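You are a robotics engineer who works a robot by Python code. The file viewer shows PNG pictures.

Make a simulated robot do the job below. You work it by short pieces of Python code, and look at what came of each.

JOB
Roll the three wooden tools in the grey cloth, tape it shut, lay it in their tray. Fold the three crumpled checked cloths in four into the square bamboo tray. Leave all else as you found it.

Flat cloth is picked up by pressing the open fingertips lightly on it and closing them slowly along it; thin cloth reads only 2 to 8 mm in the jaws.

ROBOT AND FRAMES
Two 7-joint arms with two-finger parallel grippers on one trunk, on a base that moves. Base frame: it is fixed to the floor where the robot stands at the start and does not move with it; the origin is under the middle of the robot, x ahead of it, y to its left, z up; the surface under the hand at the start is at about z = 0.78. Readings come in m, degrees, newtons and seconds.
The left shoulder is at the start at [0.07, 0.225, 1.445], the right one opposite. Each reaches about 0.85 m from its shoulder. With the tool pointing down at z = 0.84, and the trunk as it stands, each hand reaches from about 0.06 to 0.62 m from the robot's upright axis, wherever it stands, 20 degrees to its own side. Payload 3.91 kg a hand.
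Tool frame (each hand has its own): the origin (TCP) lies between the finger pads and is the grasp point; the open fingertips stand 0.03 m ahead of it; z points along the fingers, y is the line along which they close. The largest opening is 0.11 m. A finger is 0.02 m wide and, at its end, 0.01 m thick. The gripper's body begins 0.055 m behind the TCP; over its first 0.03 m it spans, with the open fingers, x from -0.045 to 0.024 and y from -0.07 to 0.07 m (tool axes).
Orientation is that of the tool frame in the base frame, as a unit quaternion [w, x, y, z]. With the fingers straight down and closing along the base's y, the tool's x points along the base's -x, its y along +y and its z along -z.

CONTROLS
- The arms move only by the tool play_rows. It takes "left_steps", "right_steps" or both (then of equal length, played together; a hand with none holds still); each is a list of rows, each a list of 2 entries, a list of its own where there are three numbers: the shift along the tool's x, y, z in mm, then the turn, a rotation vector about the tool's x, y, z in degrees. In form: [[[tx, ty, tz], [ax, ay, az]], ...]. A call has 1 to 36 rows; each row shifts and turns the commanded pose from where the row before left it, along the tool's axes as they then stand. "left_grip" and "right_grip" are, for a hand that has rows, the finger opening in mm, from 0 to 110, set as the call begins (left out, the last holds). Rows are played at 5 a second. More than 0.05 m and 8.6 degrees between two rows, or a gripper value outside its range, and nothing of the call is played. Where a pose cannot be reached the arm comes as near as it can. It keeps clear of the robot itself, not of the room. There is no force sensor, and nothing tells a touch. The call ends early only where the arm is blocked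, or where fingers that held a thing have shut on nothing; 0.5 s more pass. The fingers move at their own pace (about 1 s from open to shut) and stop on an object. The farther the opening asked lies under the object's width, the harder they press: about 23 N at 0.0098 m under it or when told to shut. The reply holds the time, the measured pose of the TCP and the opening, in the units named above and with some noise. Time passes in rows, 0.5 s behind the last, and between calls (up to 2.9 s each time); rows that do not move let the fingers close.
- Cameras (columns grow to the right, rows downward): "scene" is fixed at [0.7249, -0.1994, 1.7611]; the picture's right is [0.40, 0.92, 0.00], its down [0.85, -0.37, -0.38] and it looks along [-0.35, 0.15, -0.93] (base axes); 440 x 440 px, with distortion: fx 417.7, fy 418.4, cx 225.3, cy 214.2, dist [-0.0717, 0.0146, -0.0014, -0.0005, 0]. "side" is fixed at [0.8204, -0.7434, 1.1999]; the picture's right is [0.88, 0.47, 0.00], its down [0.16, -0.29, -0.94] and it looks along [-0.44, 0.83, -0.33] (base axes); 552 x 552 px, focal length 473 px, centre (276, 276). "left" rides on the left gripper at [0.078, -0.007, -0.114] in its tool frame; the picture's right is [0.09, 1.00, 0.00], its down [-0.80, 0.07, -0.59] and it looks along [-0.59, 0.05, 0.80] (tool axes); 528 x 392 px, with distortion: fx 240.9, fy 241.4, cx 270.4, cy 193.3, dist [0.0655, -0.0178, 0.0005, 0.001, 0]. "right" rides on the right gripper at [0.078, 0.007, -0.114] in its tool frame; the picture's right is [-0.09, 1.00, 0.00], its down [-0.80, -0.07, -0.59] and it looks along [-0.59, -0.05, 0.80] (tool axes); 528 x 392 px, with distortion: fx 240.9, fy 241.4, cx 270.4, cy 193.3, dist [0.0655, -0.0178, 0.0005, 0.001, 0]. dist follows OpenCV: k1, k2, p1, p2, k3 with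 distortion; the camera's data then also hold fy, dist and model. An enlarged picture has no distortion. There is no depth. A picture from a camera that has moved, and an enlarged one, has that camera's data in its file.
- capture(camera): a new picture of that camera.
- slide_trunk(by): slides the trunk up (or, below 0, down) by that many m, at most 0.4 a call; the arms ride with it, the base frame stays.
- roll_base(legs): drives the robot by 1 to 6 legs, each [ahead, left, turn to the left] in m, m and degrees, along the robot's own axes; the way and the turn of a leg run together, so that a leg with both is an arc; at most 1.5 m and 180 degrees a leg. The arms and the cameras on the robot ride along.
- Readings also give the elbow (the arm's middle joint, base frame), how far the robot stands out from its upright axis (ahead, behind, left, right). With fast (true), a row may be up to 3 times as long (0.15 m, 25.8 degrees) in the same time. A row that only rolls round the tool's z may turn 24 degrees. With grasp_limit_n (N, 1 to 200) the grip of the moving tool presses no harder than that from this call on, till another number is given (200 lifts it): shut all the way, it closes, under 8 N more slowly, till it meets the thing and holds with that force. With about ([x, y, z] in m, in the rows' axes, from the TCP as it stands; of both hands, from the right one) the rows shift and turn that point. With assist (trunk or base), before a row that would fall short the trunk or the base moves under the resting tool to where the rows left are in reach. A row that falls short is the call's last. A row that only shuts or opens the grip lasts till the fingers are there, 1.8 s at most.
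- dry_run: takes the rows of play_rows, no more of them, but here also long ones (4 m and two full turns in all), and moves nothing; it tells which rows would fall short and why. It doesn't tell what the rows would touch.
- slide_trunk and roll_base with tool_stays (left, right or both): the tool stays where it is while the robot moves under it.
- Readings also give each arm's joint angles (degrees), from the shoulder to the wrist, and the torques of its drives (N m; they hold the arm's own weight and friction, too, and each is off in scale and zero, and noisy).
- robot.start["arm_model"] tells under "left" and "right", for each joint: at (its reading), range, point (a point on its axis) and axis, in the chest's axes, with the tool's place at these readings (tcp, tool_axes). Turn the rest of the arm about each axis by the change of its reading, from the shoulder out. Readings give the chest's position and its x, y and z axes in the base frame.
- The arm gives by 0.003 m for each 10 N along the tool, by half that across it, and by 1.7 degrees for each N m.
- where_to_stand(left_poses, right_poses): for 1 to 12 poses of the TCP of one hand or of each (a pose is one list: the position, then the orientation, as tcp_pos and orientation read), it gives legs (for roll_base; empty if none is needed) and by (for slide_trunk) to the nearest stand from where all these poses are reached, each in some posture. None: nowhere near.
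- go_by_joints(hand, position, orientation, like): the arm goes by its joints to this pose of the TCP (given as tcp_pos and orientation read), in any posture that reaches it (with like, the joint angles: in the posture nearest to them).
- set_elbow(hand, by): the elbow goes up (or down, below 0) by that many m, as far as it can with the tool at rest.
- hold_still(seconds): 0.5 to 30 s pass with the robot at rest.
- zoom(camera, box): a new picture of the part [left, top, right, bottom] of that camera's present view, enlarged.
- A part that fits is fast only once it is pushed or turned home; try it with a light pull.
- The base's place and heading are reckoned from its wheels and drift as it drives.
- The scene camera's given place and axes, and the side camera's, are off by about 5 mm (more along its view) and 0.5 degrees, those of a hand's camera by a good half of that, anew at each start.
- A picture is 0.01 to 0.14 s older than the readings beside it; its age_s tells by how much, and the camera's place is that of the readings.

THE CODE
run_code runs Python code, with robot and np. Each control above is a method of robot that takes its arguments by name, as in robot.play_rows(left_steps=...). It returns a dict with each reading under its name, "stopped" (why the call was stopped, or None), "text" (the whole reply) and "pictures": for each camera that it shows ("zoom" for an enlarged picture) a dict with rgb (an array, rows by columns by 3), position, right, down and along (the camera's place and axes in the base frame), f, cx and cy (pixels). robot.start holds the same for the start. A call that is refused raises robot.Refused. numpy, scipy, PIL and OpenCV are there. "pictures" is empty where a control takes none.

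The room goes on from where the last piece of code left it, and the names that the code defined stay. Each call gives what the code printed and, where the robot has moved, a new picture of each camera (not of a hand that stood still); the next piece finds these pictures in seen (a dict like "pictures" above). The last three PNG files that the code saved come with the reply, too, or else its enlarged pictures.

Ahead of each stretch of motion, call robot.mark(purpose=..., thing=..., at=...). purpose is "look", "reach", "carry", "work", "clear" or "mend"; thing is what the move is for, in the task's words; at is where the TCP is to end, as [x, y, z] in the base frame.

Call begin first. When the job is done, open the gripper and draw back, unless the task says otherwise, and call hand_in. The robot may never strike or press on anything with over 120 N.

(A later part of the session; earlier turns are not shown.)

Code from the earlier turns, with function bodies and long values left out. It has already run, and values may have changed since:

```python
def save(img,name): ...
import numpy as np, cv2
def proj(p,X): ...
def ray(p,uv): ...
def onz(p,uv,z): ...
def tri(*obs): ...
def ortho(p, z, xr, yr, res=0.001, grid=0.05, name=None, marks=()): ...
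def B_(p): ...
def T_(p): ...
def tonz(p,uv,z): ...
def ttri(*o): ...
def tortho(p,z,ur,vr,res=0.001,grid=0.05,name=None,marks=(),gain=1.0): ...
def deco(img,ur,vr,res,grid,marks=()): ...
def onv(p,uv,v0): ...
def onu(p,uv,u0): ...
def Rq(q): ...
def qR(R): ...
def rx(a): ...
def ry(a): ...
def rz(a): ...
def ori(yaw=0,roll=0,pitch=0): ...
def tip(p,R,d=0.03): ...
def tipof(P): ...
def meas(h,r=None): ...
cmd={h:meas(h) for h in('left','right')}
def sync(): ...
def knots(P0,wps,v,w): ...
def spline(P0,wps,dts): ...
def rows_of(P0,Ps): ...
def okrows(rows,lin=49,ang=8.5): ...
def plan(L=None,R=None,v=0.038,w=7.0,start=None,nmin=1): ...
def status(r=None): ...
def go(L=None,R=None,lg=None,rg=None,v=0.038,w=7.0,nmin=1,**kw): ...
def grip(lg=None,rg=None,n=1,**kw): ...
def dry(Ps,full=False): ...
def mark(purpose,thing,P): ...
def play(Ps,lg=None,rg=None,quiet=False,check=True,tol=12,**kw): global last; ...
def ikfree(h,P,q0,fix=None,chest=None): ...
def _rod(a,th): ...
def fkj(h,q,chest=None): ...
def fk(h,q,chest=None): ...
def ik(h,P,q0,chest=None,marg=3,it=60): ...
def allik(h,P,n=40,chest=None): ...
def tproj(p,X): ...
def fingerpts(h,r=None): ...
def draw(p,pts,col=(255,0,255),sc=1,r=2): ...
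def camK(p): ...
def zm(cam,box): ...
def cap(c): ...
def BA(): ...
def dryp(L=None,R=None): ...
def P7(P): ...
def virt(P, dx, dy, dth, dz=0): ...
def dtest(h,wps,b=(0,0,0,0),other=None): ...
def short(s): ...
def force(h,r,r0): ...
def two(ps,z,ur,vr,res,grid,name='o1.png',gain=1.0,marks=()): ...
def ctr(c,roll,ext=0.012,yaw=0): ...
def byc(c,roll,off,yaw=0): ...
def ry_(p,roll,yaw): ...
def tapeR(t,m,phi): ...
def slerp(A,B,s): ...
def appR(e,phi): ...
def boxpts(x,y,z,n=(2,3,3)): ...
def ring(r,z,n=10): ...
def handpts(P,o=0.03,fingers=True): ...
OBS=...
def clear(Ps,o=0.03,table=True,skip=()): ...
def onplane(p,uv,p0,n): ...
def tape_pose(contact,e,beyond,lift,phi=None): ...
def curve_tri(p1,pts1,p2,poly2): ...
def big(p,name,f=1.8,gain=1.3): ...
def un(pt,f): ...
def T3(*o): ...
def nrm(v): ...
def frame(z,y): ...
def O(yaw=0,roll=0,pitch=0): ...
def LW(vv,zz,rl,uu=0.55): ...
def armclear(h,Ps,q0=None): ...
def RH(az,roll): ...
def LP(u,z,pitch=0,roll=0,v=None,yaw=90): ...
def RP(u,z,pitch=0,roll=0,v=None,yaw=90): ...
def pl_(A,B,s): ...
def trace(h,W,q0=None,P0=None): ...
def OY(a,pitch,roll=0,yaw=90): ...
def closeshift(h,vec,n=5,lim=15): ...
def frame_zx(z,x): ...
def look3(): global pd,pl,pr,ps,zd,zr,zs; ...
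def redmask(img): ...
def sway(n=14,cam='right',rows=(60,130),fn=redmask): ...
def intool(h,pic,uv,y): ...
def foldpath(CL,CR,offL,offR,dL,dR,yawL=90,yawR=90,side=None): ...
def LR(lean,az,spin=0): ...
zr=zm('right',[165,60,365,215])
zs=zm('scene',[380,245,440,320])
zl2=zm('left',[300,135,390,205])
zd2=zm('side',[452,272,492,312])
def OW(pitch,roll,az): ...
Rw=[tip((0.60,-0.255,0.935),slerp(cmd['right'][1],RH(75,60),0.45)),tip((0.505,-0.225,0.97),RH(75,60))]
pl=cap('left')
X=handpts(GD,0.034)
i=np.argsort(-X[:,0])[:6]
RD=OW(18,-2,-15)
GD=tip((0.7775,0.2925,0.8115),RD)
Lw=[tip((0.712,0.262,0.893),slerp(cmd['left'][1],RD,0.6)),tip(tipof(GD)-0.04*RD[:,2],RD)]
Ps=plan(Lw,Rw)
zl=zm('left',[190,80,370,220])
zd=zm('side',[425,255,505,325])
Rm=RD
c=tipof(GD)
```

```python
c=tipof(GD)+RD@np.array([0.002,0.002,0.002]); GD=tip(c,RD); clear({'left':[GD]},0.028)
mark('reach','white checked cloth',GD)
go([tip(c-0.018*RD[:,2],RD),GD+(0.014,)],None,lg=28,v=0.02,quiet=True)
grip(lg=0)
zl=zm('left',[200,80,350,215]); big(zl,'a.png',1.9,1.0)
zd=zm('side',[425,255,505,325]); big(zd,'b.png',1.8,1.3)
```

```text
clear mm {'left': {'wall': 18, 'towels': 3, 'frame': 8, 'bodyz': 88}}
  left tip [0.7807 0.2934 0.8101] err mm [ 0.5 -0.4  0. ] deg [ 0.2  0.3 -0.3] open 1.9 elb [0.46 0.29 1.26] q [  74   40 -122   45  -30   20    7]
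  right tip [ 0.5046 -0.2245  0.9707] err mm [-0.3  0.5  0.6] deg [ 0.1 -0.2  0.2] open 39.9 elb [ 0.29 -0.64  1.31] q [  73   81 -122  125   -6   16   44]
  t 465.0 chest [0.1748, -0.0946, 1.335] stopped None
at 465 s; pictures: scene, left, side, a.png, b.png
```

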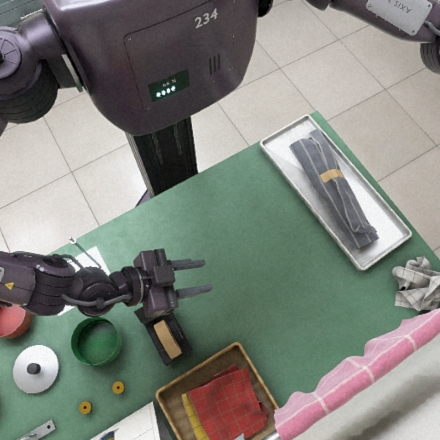

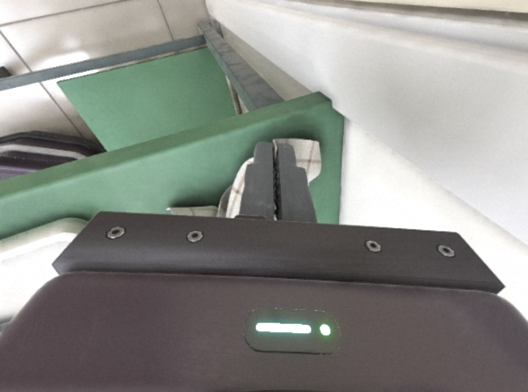

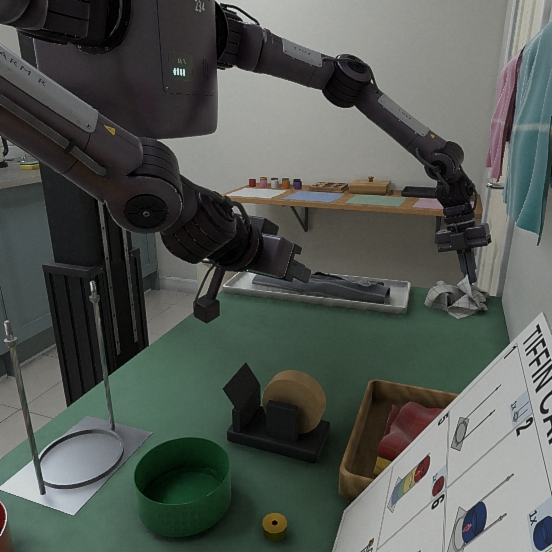

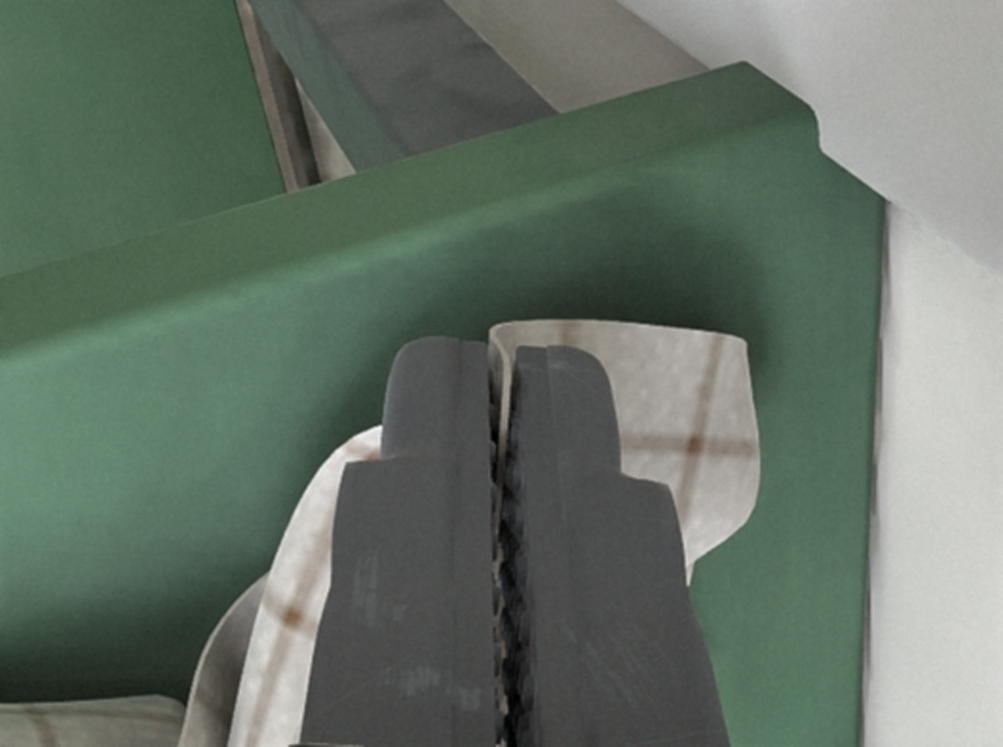

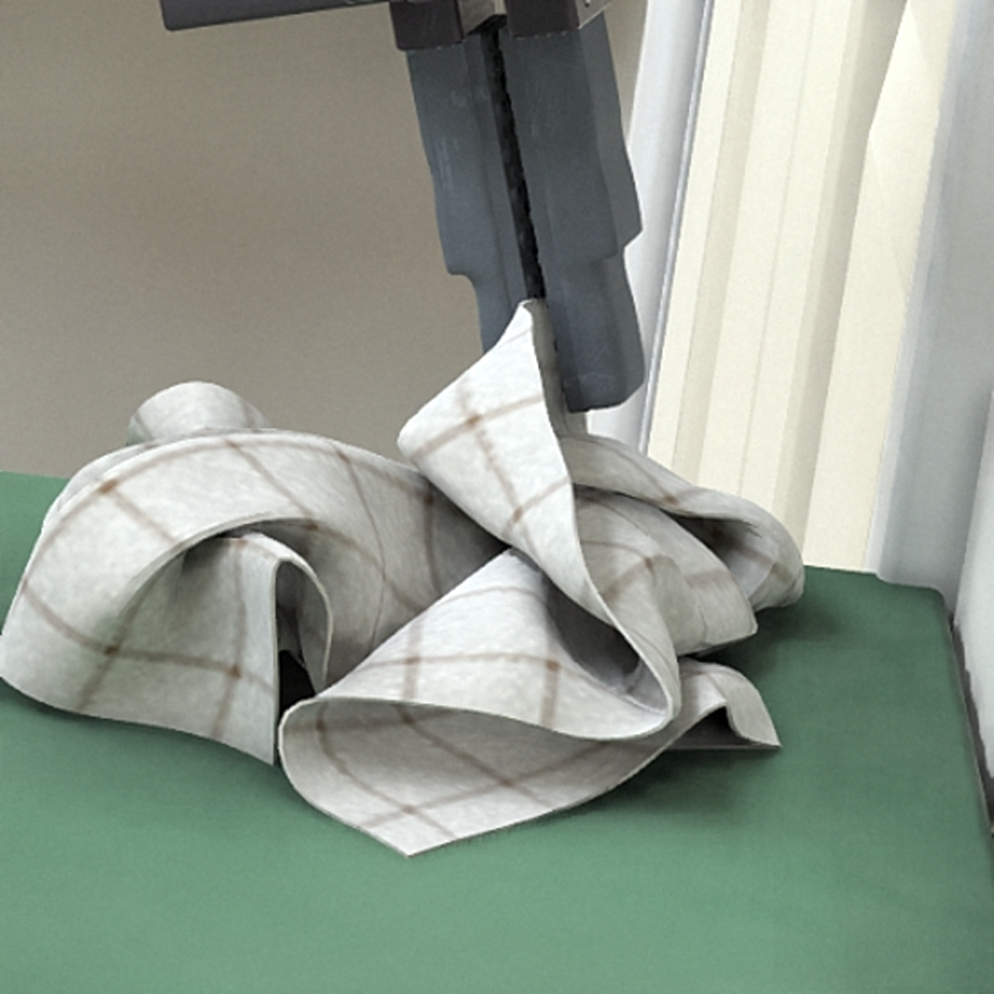

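```python
Lw=[tip((0.755,0.28,0.875),OW(20,3,-12)),tip((0.705,0.22,1.02),OW(22,10,-8)),tip((0.645,0.10,1.165),OW(20,17,-3)),tip((0.54,-0.015,1.215),OW(5,20,0))]
print(dtest('left',Lw)); Ps=plan(Lw,None,v=0.034); clear(Ps,0.002); print(len(Ps['left'])); armclear('left',Ps['left']); trace('left',Lw)
```

```text
ok
clear mm {'left': {'wall': 28, 'towels': 10, 'frame': 18, 'bodyz': 106}}
19
left forearm clear mm {'towels': 18} q end [ 146.   11. -116.  114.  -81.   41.   86.] 0.0
   [0.755 0.28  0.875] [  85.   53. -122.   71.  -36.    1.   11.] 0.0 elb [0.42 0.33 1.31]
   [0.705 0.22  1.02 ] [ 105.   63. -117.  104.  -61.  -17.   29.] 0.0 elb [0.38 0.36 1.37]
   [0.645 0.1   1.165] [ 133.   37. -121.  118.  -81.    4.   68.] 0.0 elb [0.41 0.27 1.5 ]
   [ 0.54  -0.015  1.215] [ 146.   11. -116.  114.  -81.   41.   86.] 0.0 elb [0.4  0.14 1.58]
at 465 s; pictures: scene, side
```

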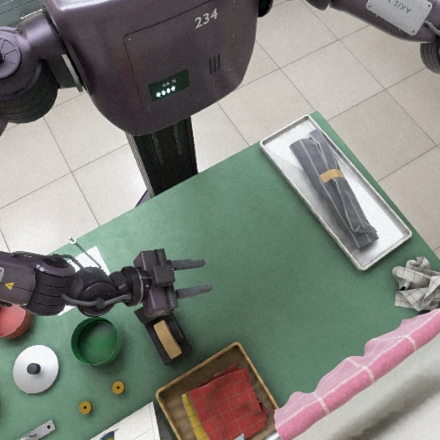

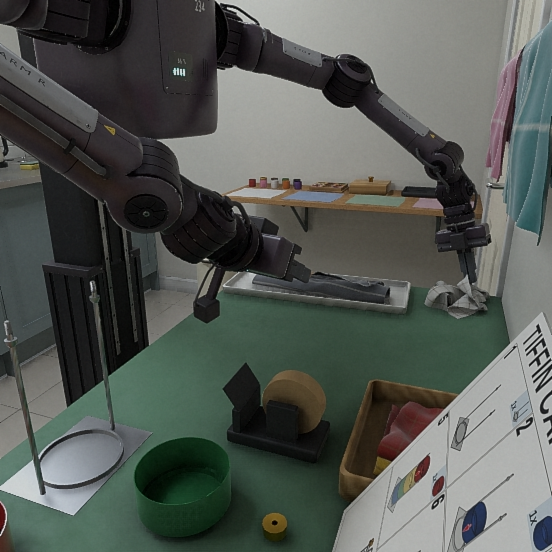

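```python
mark('carry','white checked cloth',Lw[-1])
play(Ps)
last=robot.hold_still(seconds=1.0)
look3()
```

```text
left tip [ 0.5405 -0.0166  1.2148] err mm [ 0.5 -1.6 -0.2] deg [ 0.2  0.1 -0.2] open 1.9 elb [0.37 0.13 1.6 ] q [ 152    8 -121  116  -72   45   88]
  right tip [ 0.5048 -0.2256  0.9704] err mm [-0.2 -0.6  0.3] deg [ 0.1 -0.1  0.1] open 39.9 elb [ 0.29 -0.64  1.31] q [  73   80 -122  124   -6   16   44]
  t 470.0 chest [0.174, -0.0967, 1.3351] stopped None
at 473 s; pictures: scene, left, side, zd.png, zs.png, zr.png
```

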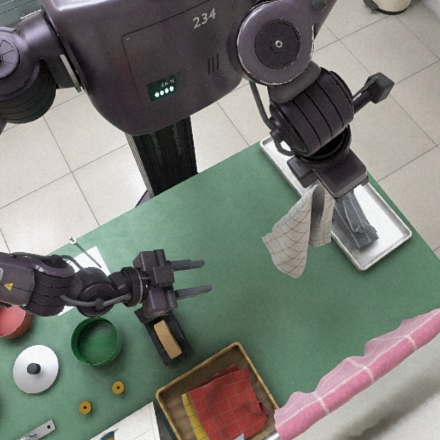

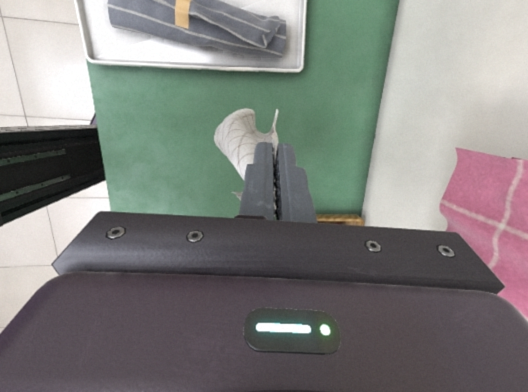

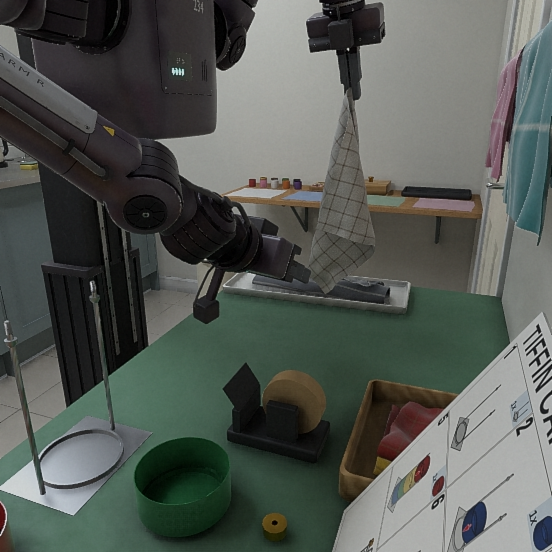

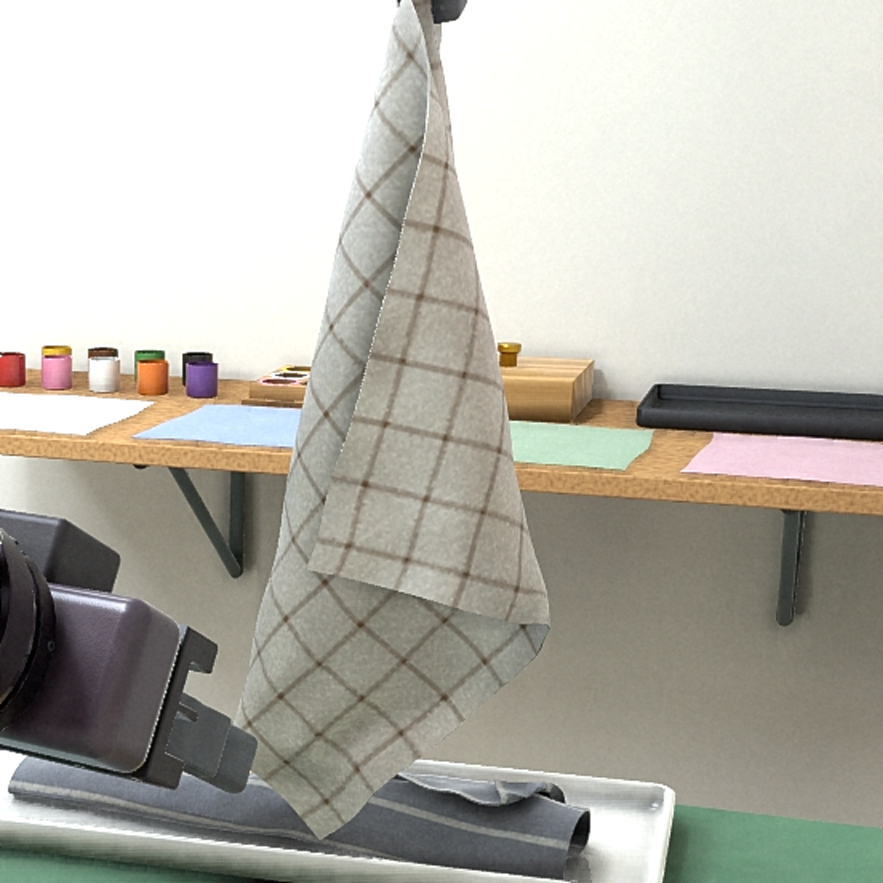

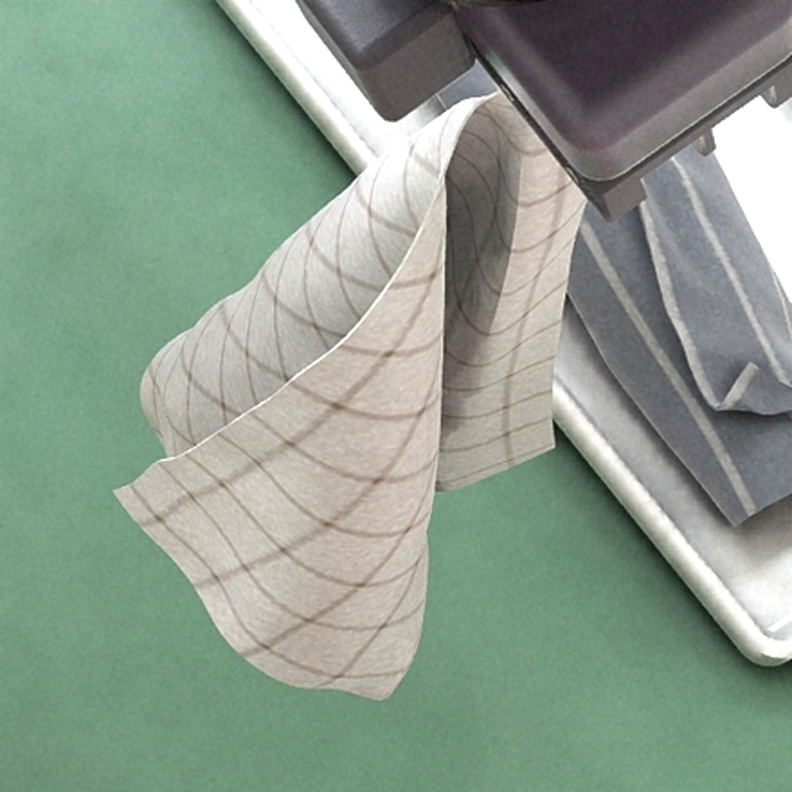

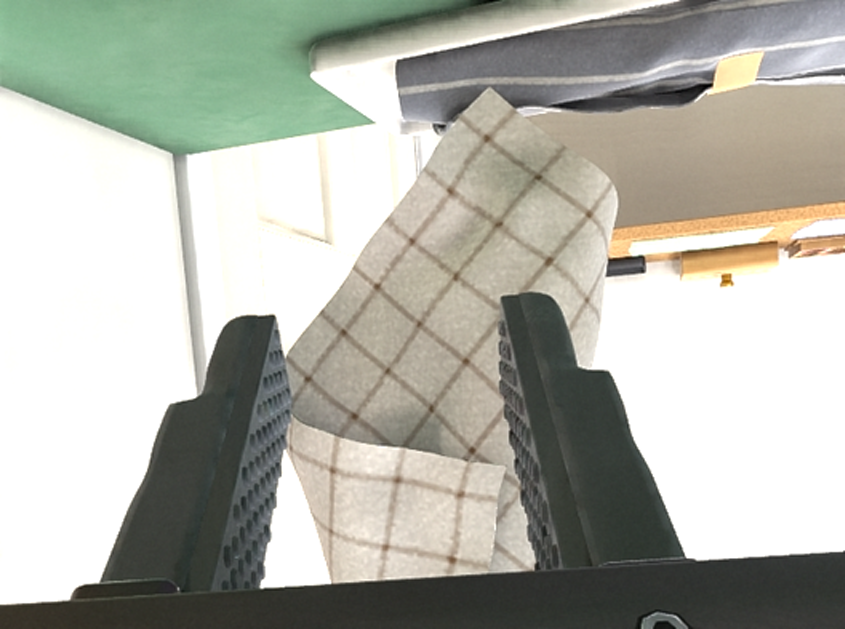

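```python
CA=T3((zd,(307,568),1.6),(zs,(113,491),1.8),(zr,(502,466),1.6)); print('corner',CA)
print('g11',T3((zd,(348,546),1.6),(zs,(160,518),1.8),(zr,(460,494),1.6)))
print('g21',T3((zd,(409,561),1.6),(zs,(218,579),1.8),(zr,(398,480),1.6)))
print('g12',T3((zd,(367,483),1.6),(zs,(213,489),1.8),(zr,(455,561),1.6)))
print('b1',T3((zd,(340,577),1.6),(zs,(139,528),1.8),(zr,(465,460),1.6)))
print('b2',T3((zd,(399,591),1.6),(zs,(196,586),1.8),(zr,(402,448),1.6)))
print('e1',T3((zd,(317,540),1.6),(zs,(131,483),1.8),(zr,(497,499),1.6)))
print('e2',T3((zd,(332,477),1.6),(zs,(180,457),1.8),(zr,(492,563),1.6)))
print('bottom',T3((zd,(321,838),1.6),(zr,(490,88),1.6)))
```

```text
corner (array([ 0.514 , -0.1059,  1.0074]), [3.2, 3.4, 5.6])
g11 (array([ 0.5297, -0.1013,  1.0169]), [2.6, 3.6, 5.4])
g21 (array([ 0.553 , -0.0958,  1.0119]), [2.7, 3.2, 5.1])
g12 (array([ 0.535 , -0.0913,  1.0416]), [1.6, 3.7, 5.2])
b1 (array([ 0.5269, -0.1047,  1.0049]), [3.5, 3.5, 5.9])
b2 (array([ 0.5497, -0.0992,  1.0003]), [3.2, 3.0, 5.3])
e1 (array([ 0.5171, -0.103 ,  1.0186]), [3.1, 3.5, 5.8])
e2 (array([ 0.5217, -0.0938,  1.0424]), [1.3, 4.6, 5.6])
bottom (array([ 0.5142, -0.0523,  0.8728]), [0.4, 0.4])
at 473 s; pictures: none, as the robot has not moved
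```

```python
zd=zm('side',[305,200,385,280]); big(zd,'a.png',1.6,1.5)
zs=zm('scene',[250,220,320,290]); big(zs,'b.png',1.8,1.1)
zr=zm('right',[235,150,335,240]); big(zr,'c.png',1.6,1.3)
```

```text
at 475 s; pictures: a.png, b.png, c.png
```

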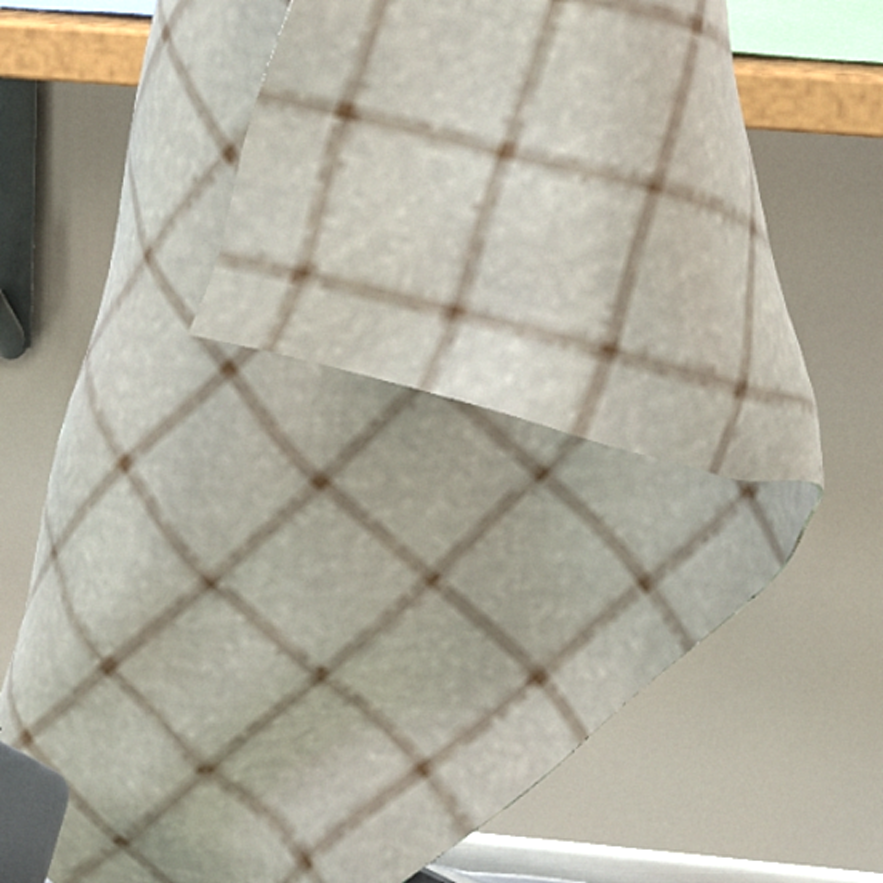

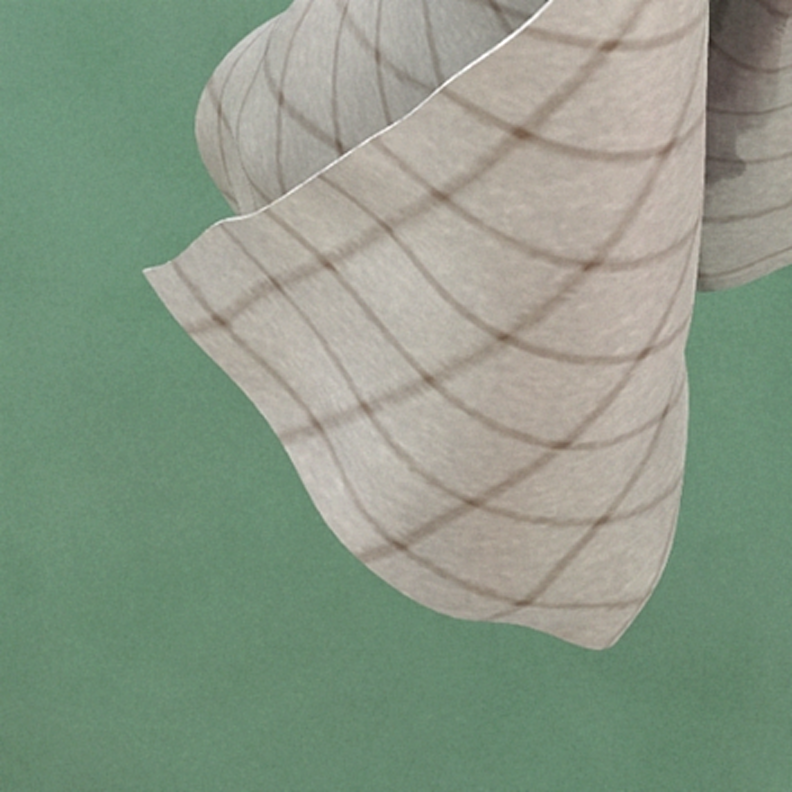

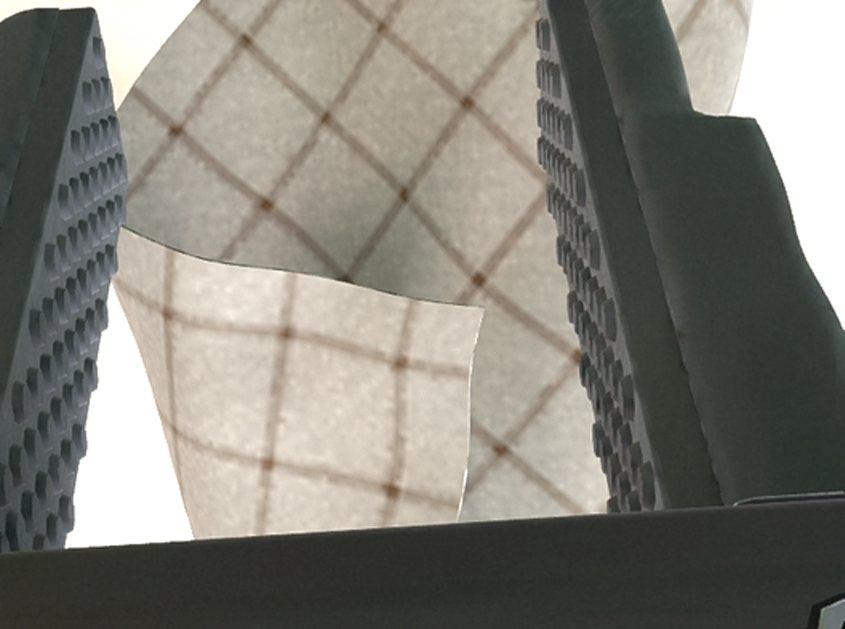

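```python
pts={'corner':((191,333),(143,271),(484,308)),'g11':((302,272),(224,320),(401,363)),'g21':((455,313),(322,424),(288,333)),'g12':((347,110),(278,282),(392,490)),'g22':((506,150),(368,408),(268,464)),'g31':((610,350),(403,547),(171,315))}
Q={}
for k,(a_,b_,c_) in pts.items():
    Q[k],e=T3((zd,a_,1.6),(zs,b_,1.8),(zr,c_,1.6)); print(k,Q[k],e,'| sd+sc',T3((zd,a_,1.6),(zs,b_,1.8)),'| sc+r',T3((zs,b_,1.8),(zr,c_,1.6)))
print(Q['g21']-Q['g11'],Q['g12']-Q['g11'])
```

```text
corner [ 0.5169 -0.1068  1.0079] [0.7, 0.7, 1.3] | sd+sc (array([ 0.5163, -0.1067,  1.0083]), [0.1, 0.1]) | sc+r (array([ 0.5171, -0.1068,  1.0075]), [1.0, 1.0])
g11 [ 0.5329 -0.1026  1.0175] [1.0, 0.5, 1.5] | sd+sc (array([ 0.5323, -0.1024,  1.018 ]), [0.3, 0.3]) | sc+r (array([ 0.5334, -0.1024,  1.0171]), [1.0, 1.0])
g21 [ 0.5551 -0.0974  1.0122] [0.9, 0.6, 1.3] | sd+sc (array([ 0.5545, -0.0971,  1.0124]), [0.2, 0.2]) | sc+r (array([ 0.5555, -0.0972,  1.0119]), [0.9, 0.9])
g12 [ 0.5374 -0.0977  1.0413] [1.0, 0.8, 1.7] | sd+sc (array([ 0.5367, -0.0976,  1.0419]), [0.1, 0.1]) | sc+r (array([ 0.5378, -0.0976,  1.0408]), [1.2, 1.2])
g22 [ 0.5613 -0.096   1.0368] [1.1, 0.6, 1.6] | sd+sc (array([ 0.5606, -0.0958,  1.0373]), [0.3, 0.3]) | sc+r (array([ 0.5617, -0.0959,  1.0363]), [1.0, 1.0])
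g31 [ 0.5784 -0.0966  1.0082] [0.8, 0.3, 0.9] | sd+sc (array([ 0.578 , -0.0964,  1.0086]), [0.4, 0.4]) | sc+r (array([ 0.5787, -0.0964,  1.0079]), [0.5, 0.5])
[ 0.0222  0.0052 -0.0054] [0.0045 0.0049 0.0238]
at 475 s; pictures: none, as the robot has not moved
```

```python
Lw=[tip((0.525,-0.01,1.215),rz(45)@OW(5,20,0))]
Rw=[tip((0.538,-0.152,1.028),RH(60,78))]
print(dtest('left',Lw,other=Rw)); Ps=plan(Lw,Rw,w=4.5); clear(Ps,0.04); print(len(Ps['left'])); armclear('left',Ps['left']); armclear('right',Ps['right'])
```

```text
ok
clear mm {'left': {'bodyz': 499}, 'right': {'bodyz': 163}}
11
left forearm clear mm {} q end [ 145.    9. -123.  107.  -81.   55.  119.] 0.0
right forearm clear mm {'rod1': 79} q end [  61.   69. -120.  127.   27.    5.   48.] 0.0
at 475 s; pictures: scene, side
```

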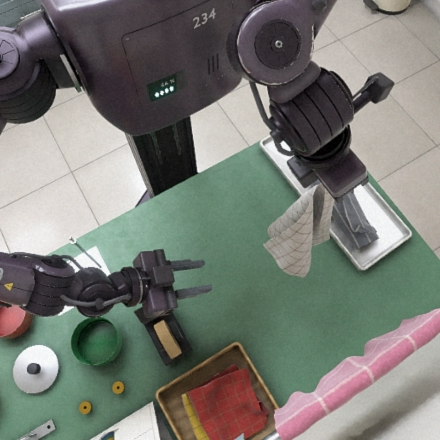

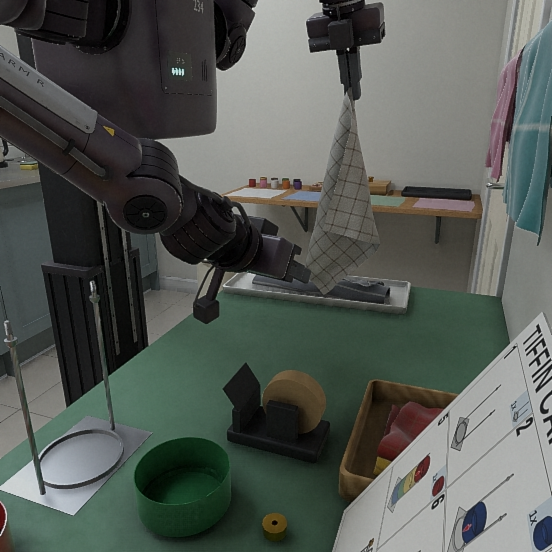

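```python
mark('reach','white checked cloth',Rw[-1])
play(Ps)
last=robot.hold_still(seconds=3.0)
zd=zm('side',[325,195,425,295]); big(zd,'a.png',1.6,1.5)
zs=zm('scene',[255,240,345,330]); big(zs,'b.png',1.8,1.1)
zr=zm('right',[205,80,345,220]); big(zr,'c.png',1.6,1.3)
```

```text
left tip [ 0.5255 -0.0113  1.2142] err mm [ 0.5 -1.5 -0.9] deg [ 0.3  0.3 -0.3] open 1.9 elb [0.39 0.13 1.59] q [ 149    7 -126  109  -74   59  122]
  right tip [ 0.5372 -0.1517  1.0285] err mm [-0.8  0.3  0.5] deg [ 0.  0. -0.] open 39.9 elb [ 0.33 -0.62  1.27] q [  62   69 -122  128   28    4   47]
  t 478.5 chest [0.1742, -0.0964, 1.3355] stopped None
at 482 s; pictures: scene, right, left, side, a.png, b.png, c.png
```

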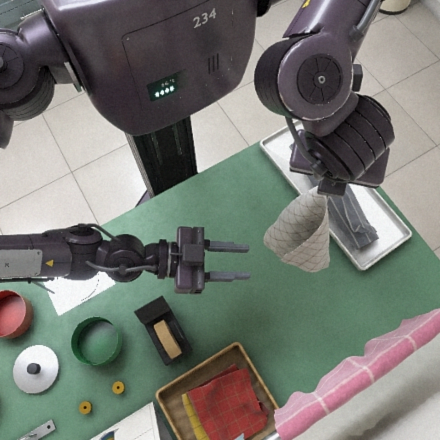

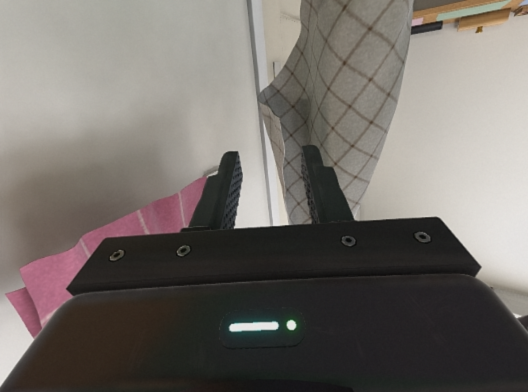

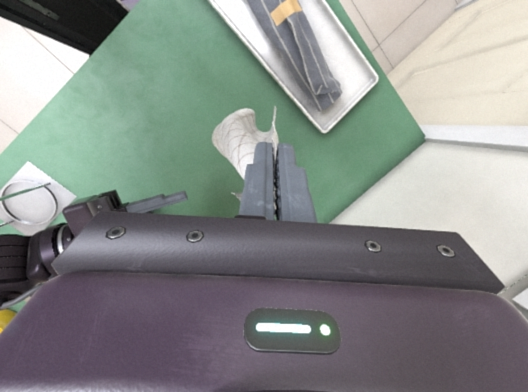

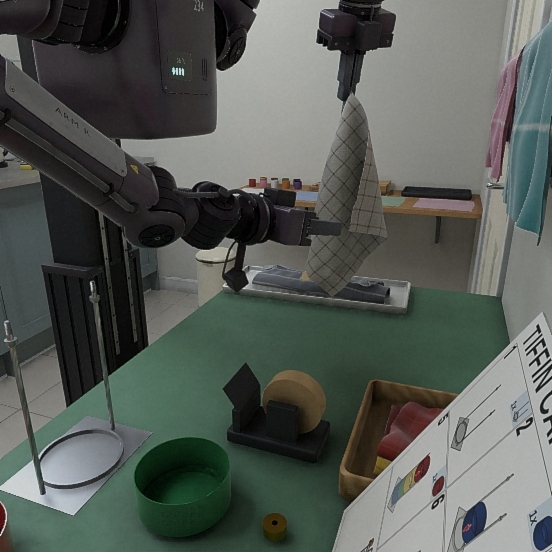

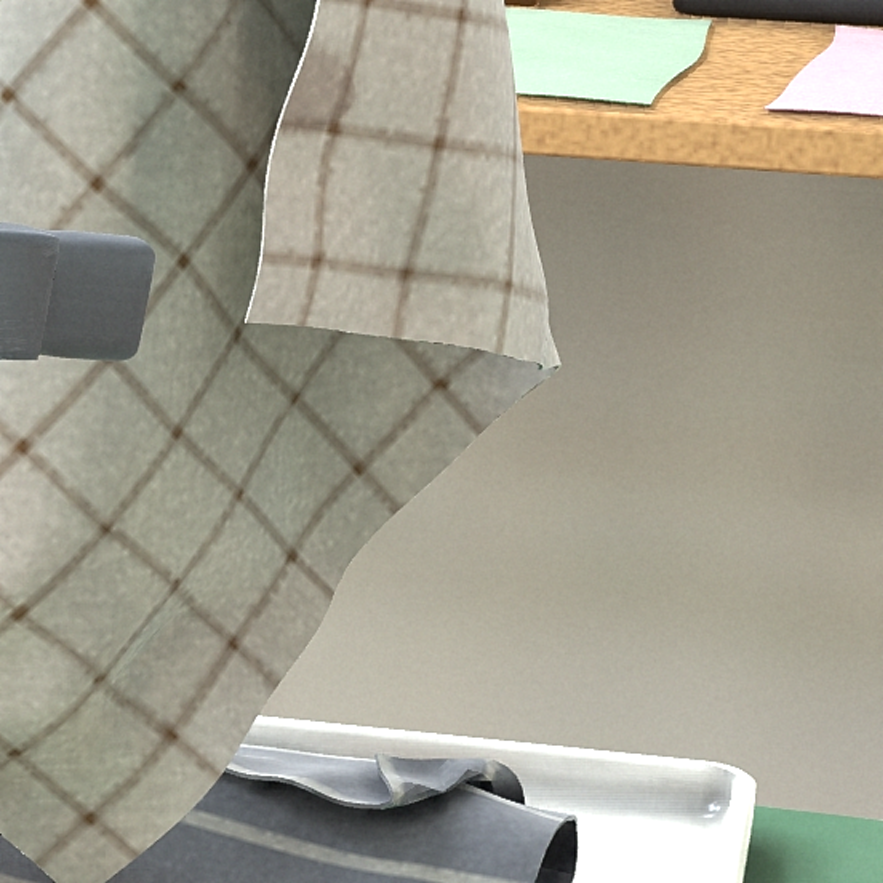

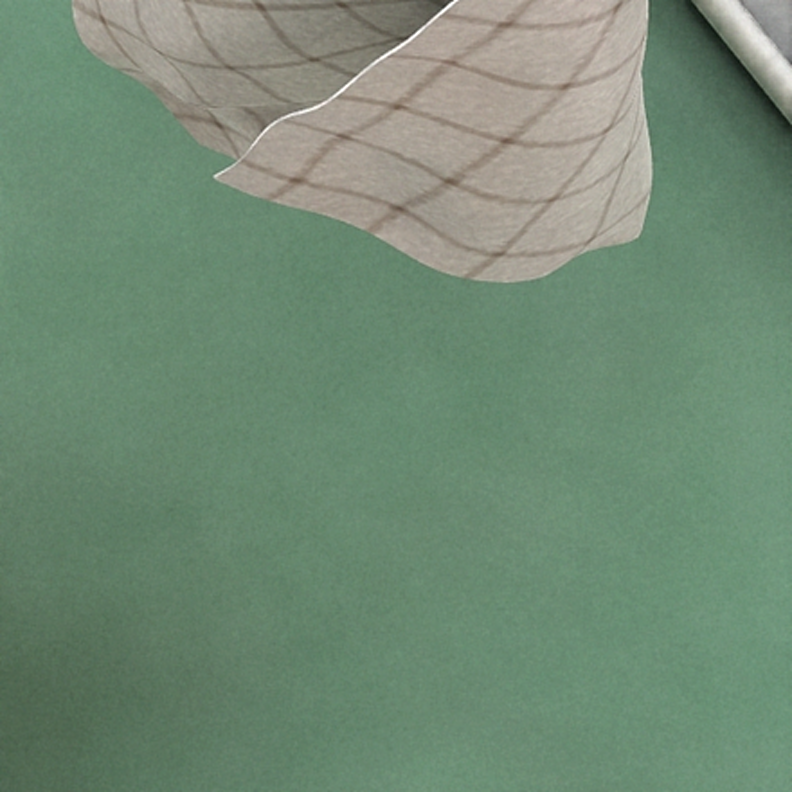

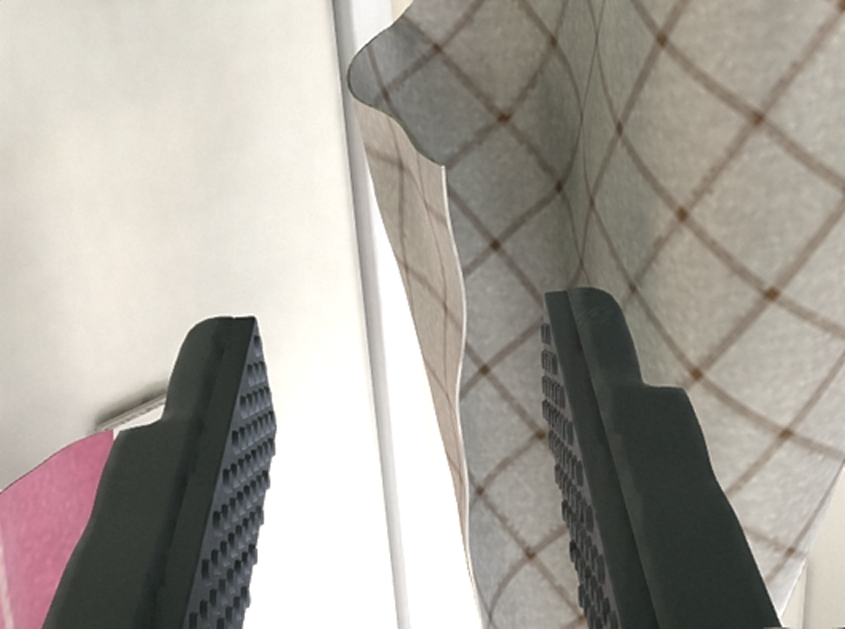

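```python
pts={'corner':((245,322),(215,177),(444,167)),'g11':((318,261),(296,183),(425,205)),'g21':((407,272),(400,208),(402,170))}
for k,(a_,b_,c_) in pts.items():
    Q[k],e=T3((zd,a_,1.6),(zs,b_,1.8),(zr,c_,1.6)); print(k,Q[k],e,'| sd+sc',T3((zd,a_,1.6),(zs,b_,1.8)))
zd=zm('side',[325,195,425,295]); big(zd,'a.png',1.6,1.5)
zs=zm('scene',[255,220,345,310]); big(zs,'b.png',1.8,1.1)
zr=zm('right',[205,80,345,220]); big(zr,'c.png',1.6,1.3)
```

```text
corner [ 0.5618 -0.096   1.0078] [3.3, 2.8, 0.7] | sd+sc (array([ 0.5623, -0.0967,  1.0083]), [3.0, 3.0])
g11 [ 0.5732 -0.0847  1.0173] [2.8, 2.5, 0.7] | sd+sc (array([ 0.5736, -0.0855,  1.0183]), [2.6, 2.6])
g21 [ 0.5881 -0.068   1.0127] [2.1, 2.0, 0.5] | sd+sc (array([ 0.5882, -0.0685,  1.0134]), [2.0, 2.0])
at 482 s; pictures: a.png, b.png, c.png
```

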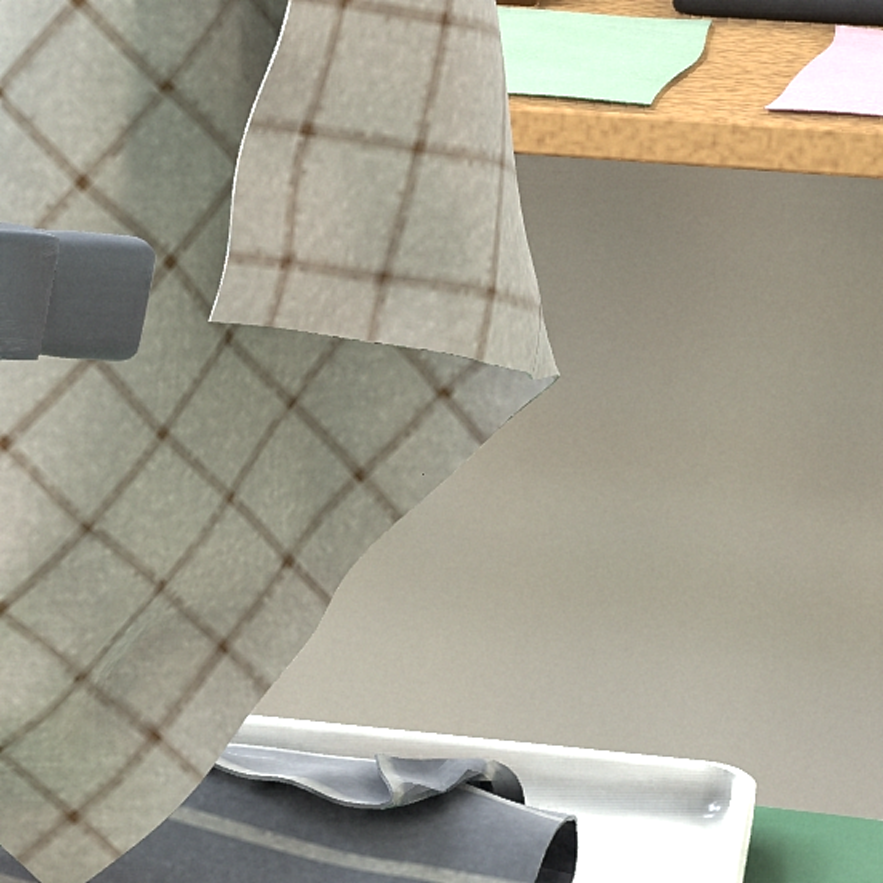

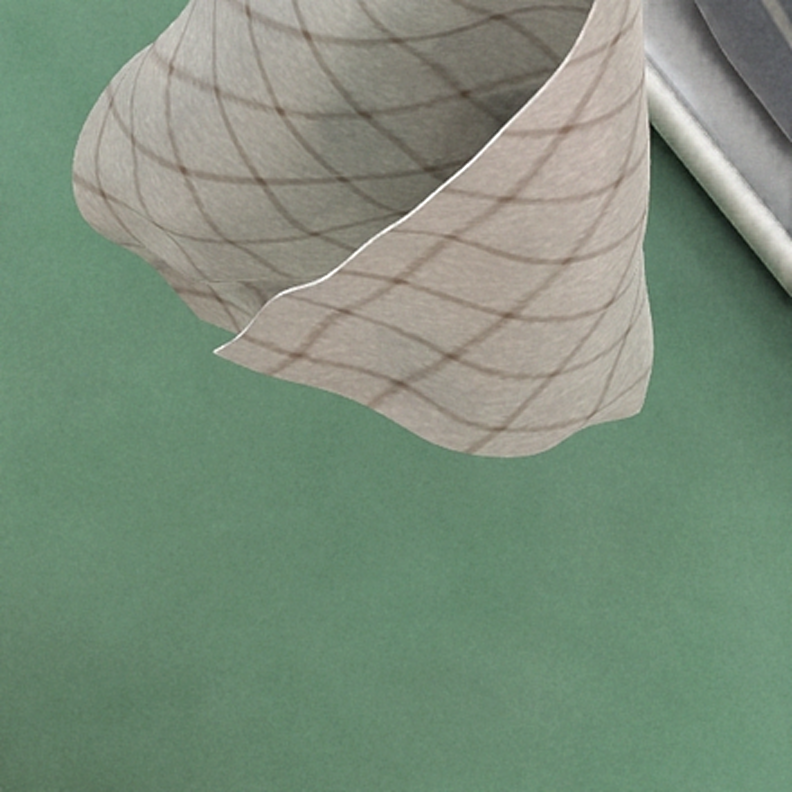

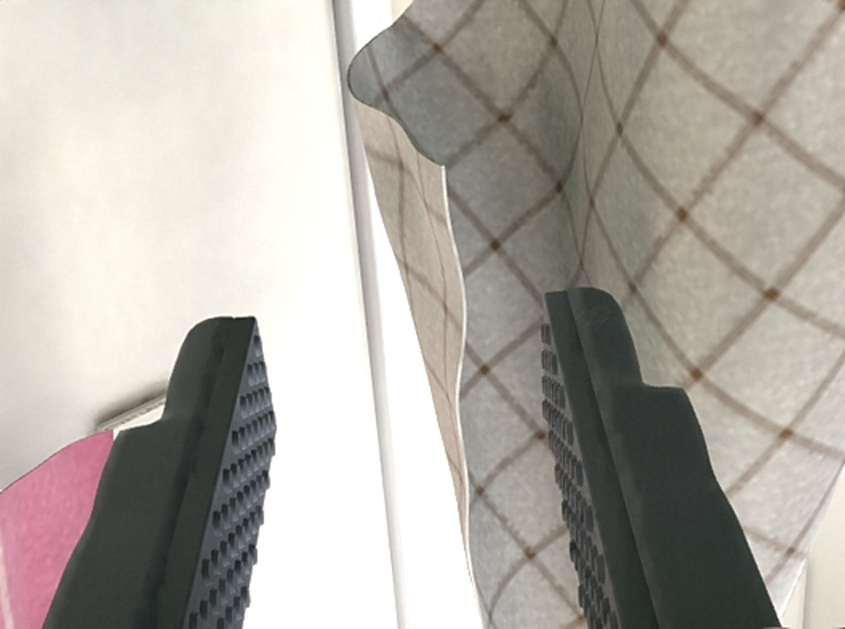

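```python
pts={'corner':((209,320),(214,353),(444,167)),'g11':((288,261),(297,356),(425,205)),'g21':((385,276),(401,385),(402,170)),'g12':((308,130),(331,313),(441,285))}
for k,(a_,b_,c_) in pts.items():
    Q[k],e=T3((zd,a_,1.6),(zs,b_,1.8),(zr,c_,1.6)); print(k,Q[k],e)
RA=RH(56,79)
Cc=Q['corner']+np.array([0.002,-0.0005,0])
c=Cc+0.018*RA[:,2]-0.0105*RA[:,0]+RA[:,1]*0.0
print(np.round(RA,2)); print(c,[np.round(RA.T@(Q[k]-c)*1000,1) for k in Q if k in pts])
GA=tip(c,RA); Rw=[tip(c-0.035*RA[:,2],RA),GA+(0.014,)]
print(dtest('right',[w[:2] for w in Rw])); Ps=plan(None,Rw,v=0.024); clear(Ps,0.04); armclear('right',Ps['right'])
```

```text
corner [ 0.5593 -0.0976  1.0077] [0.7, 0.3, 0.8]
g11 [ 0.571  -0.0856  1.0172] [0.6, 0.6, 1.1]
g21 [ 0.5866 -0.0689  1.0122] [0.4, 0.4, 0.6]
g12 [ 0.5717 -0.0793  1.0381] [3.2, 1.7, 3.7]
[[-0.11 -0.83  0.55]
 [-0.16  0.56  0.81]
 [-0.98  0.   -0.19]]
[ 0.5723 -0.0818  1.0146] [array([ 10.6,   1.9, -18.7]), array([-1.8, -1. , -4.2]), array([-1.3, -4.7, 18.9]), array([-23.4,   1.9,  -2.8])]
ok
clear mm {'right': {'bodyz': 154}}
right forearm clear mm {} q end [  58.   51. -117.  119.   34.   -8.   50.] 0.1
at 482 s; pictures: scene, side
```

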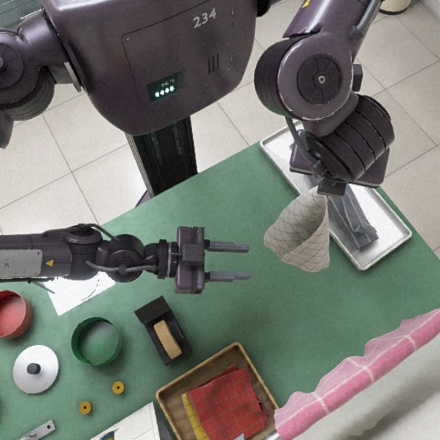

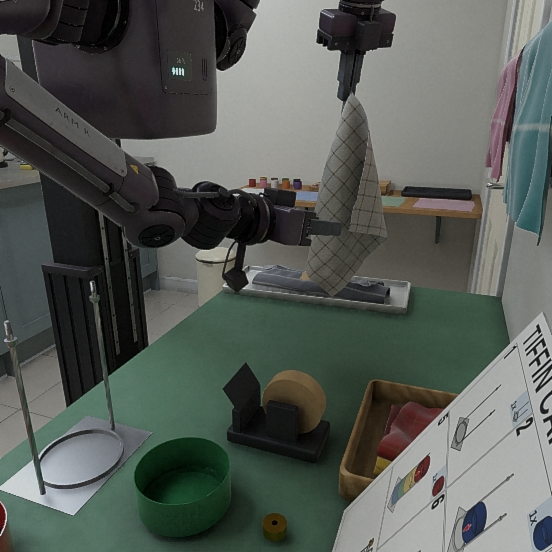

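```python
mark('reach','white checked cloth',GA)
play(Ps,rg=32,quiet=True)
grip(rg=0)
zd=zm('side',[325,195,425,295]); big(zd,'a.png',1.6,1.5)
zs=zm('scene',[255,220,345,310]); big(zs,'b.png',1.8,1.1)
zr=zm('right',[205,80,345,220]); big(zr,'c.png',1.6,1.3)
```

```text
left tip [ 0.5256 -0.0111  1.2142] err mm [ 0.7 -1.3 -0.9] deg [ 0.3  0.3 -0.3] open 1.9 elb [0.39 0.13 1.59] q [ 150    7 -126  109  -74   59  122]
  right tip [ 0.5715 -0.0816  1.0153] err mm [-0.8  0.2  0.7] deg [-0.1 -0.   0.1] open 1.5 elb [ 0.39 -0.57  1.22] q [  58   51 -118  120   34   -8   49]
  t 484.8 chest [0.1745, -0.0959, 1.3353] stopped None
at 485 s; pictures: scene, right, side, a.png, b.png, c.png
```

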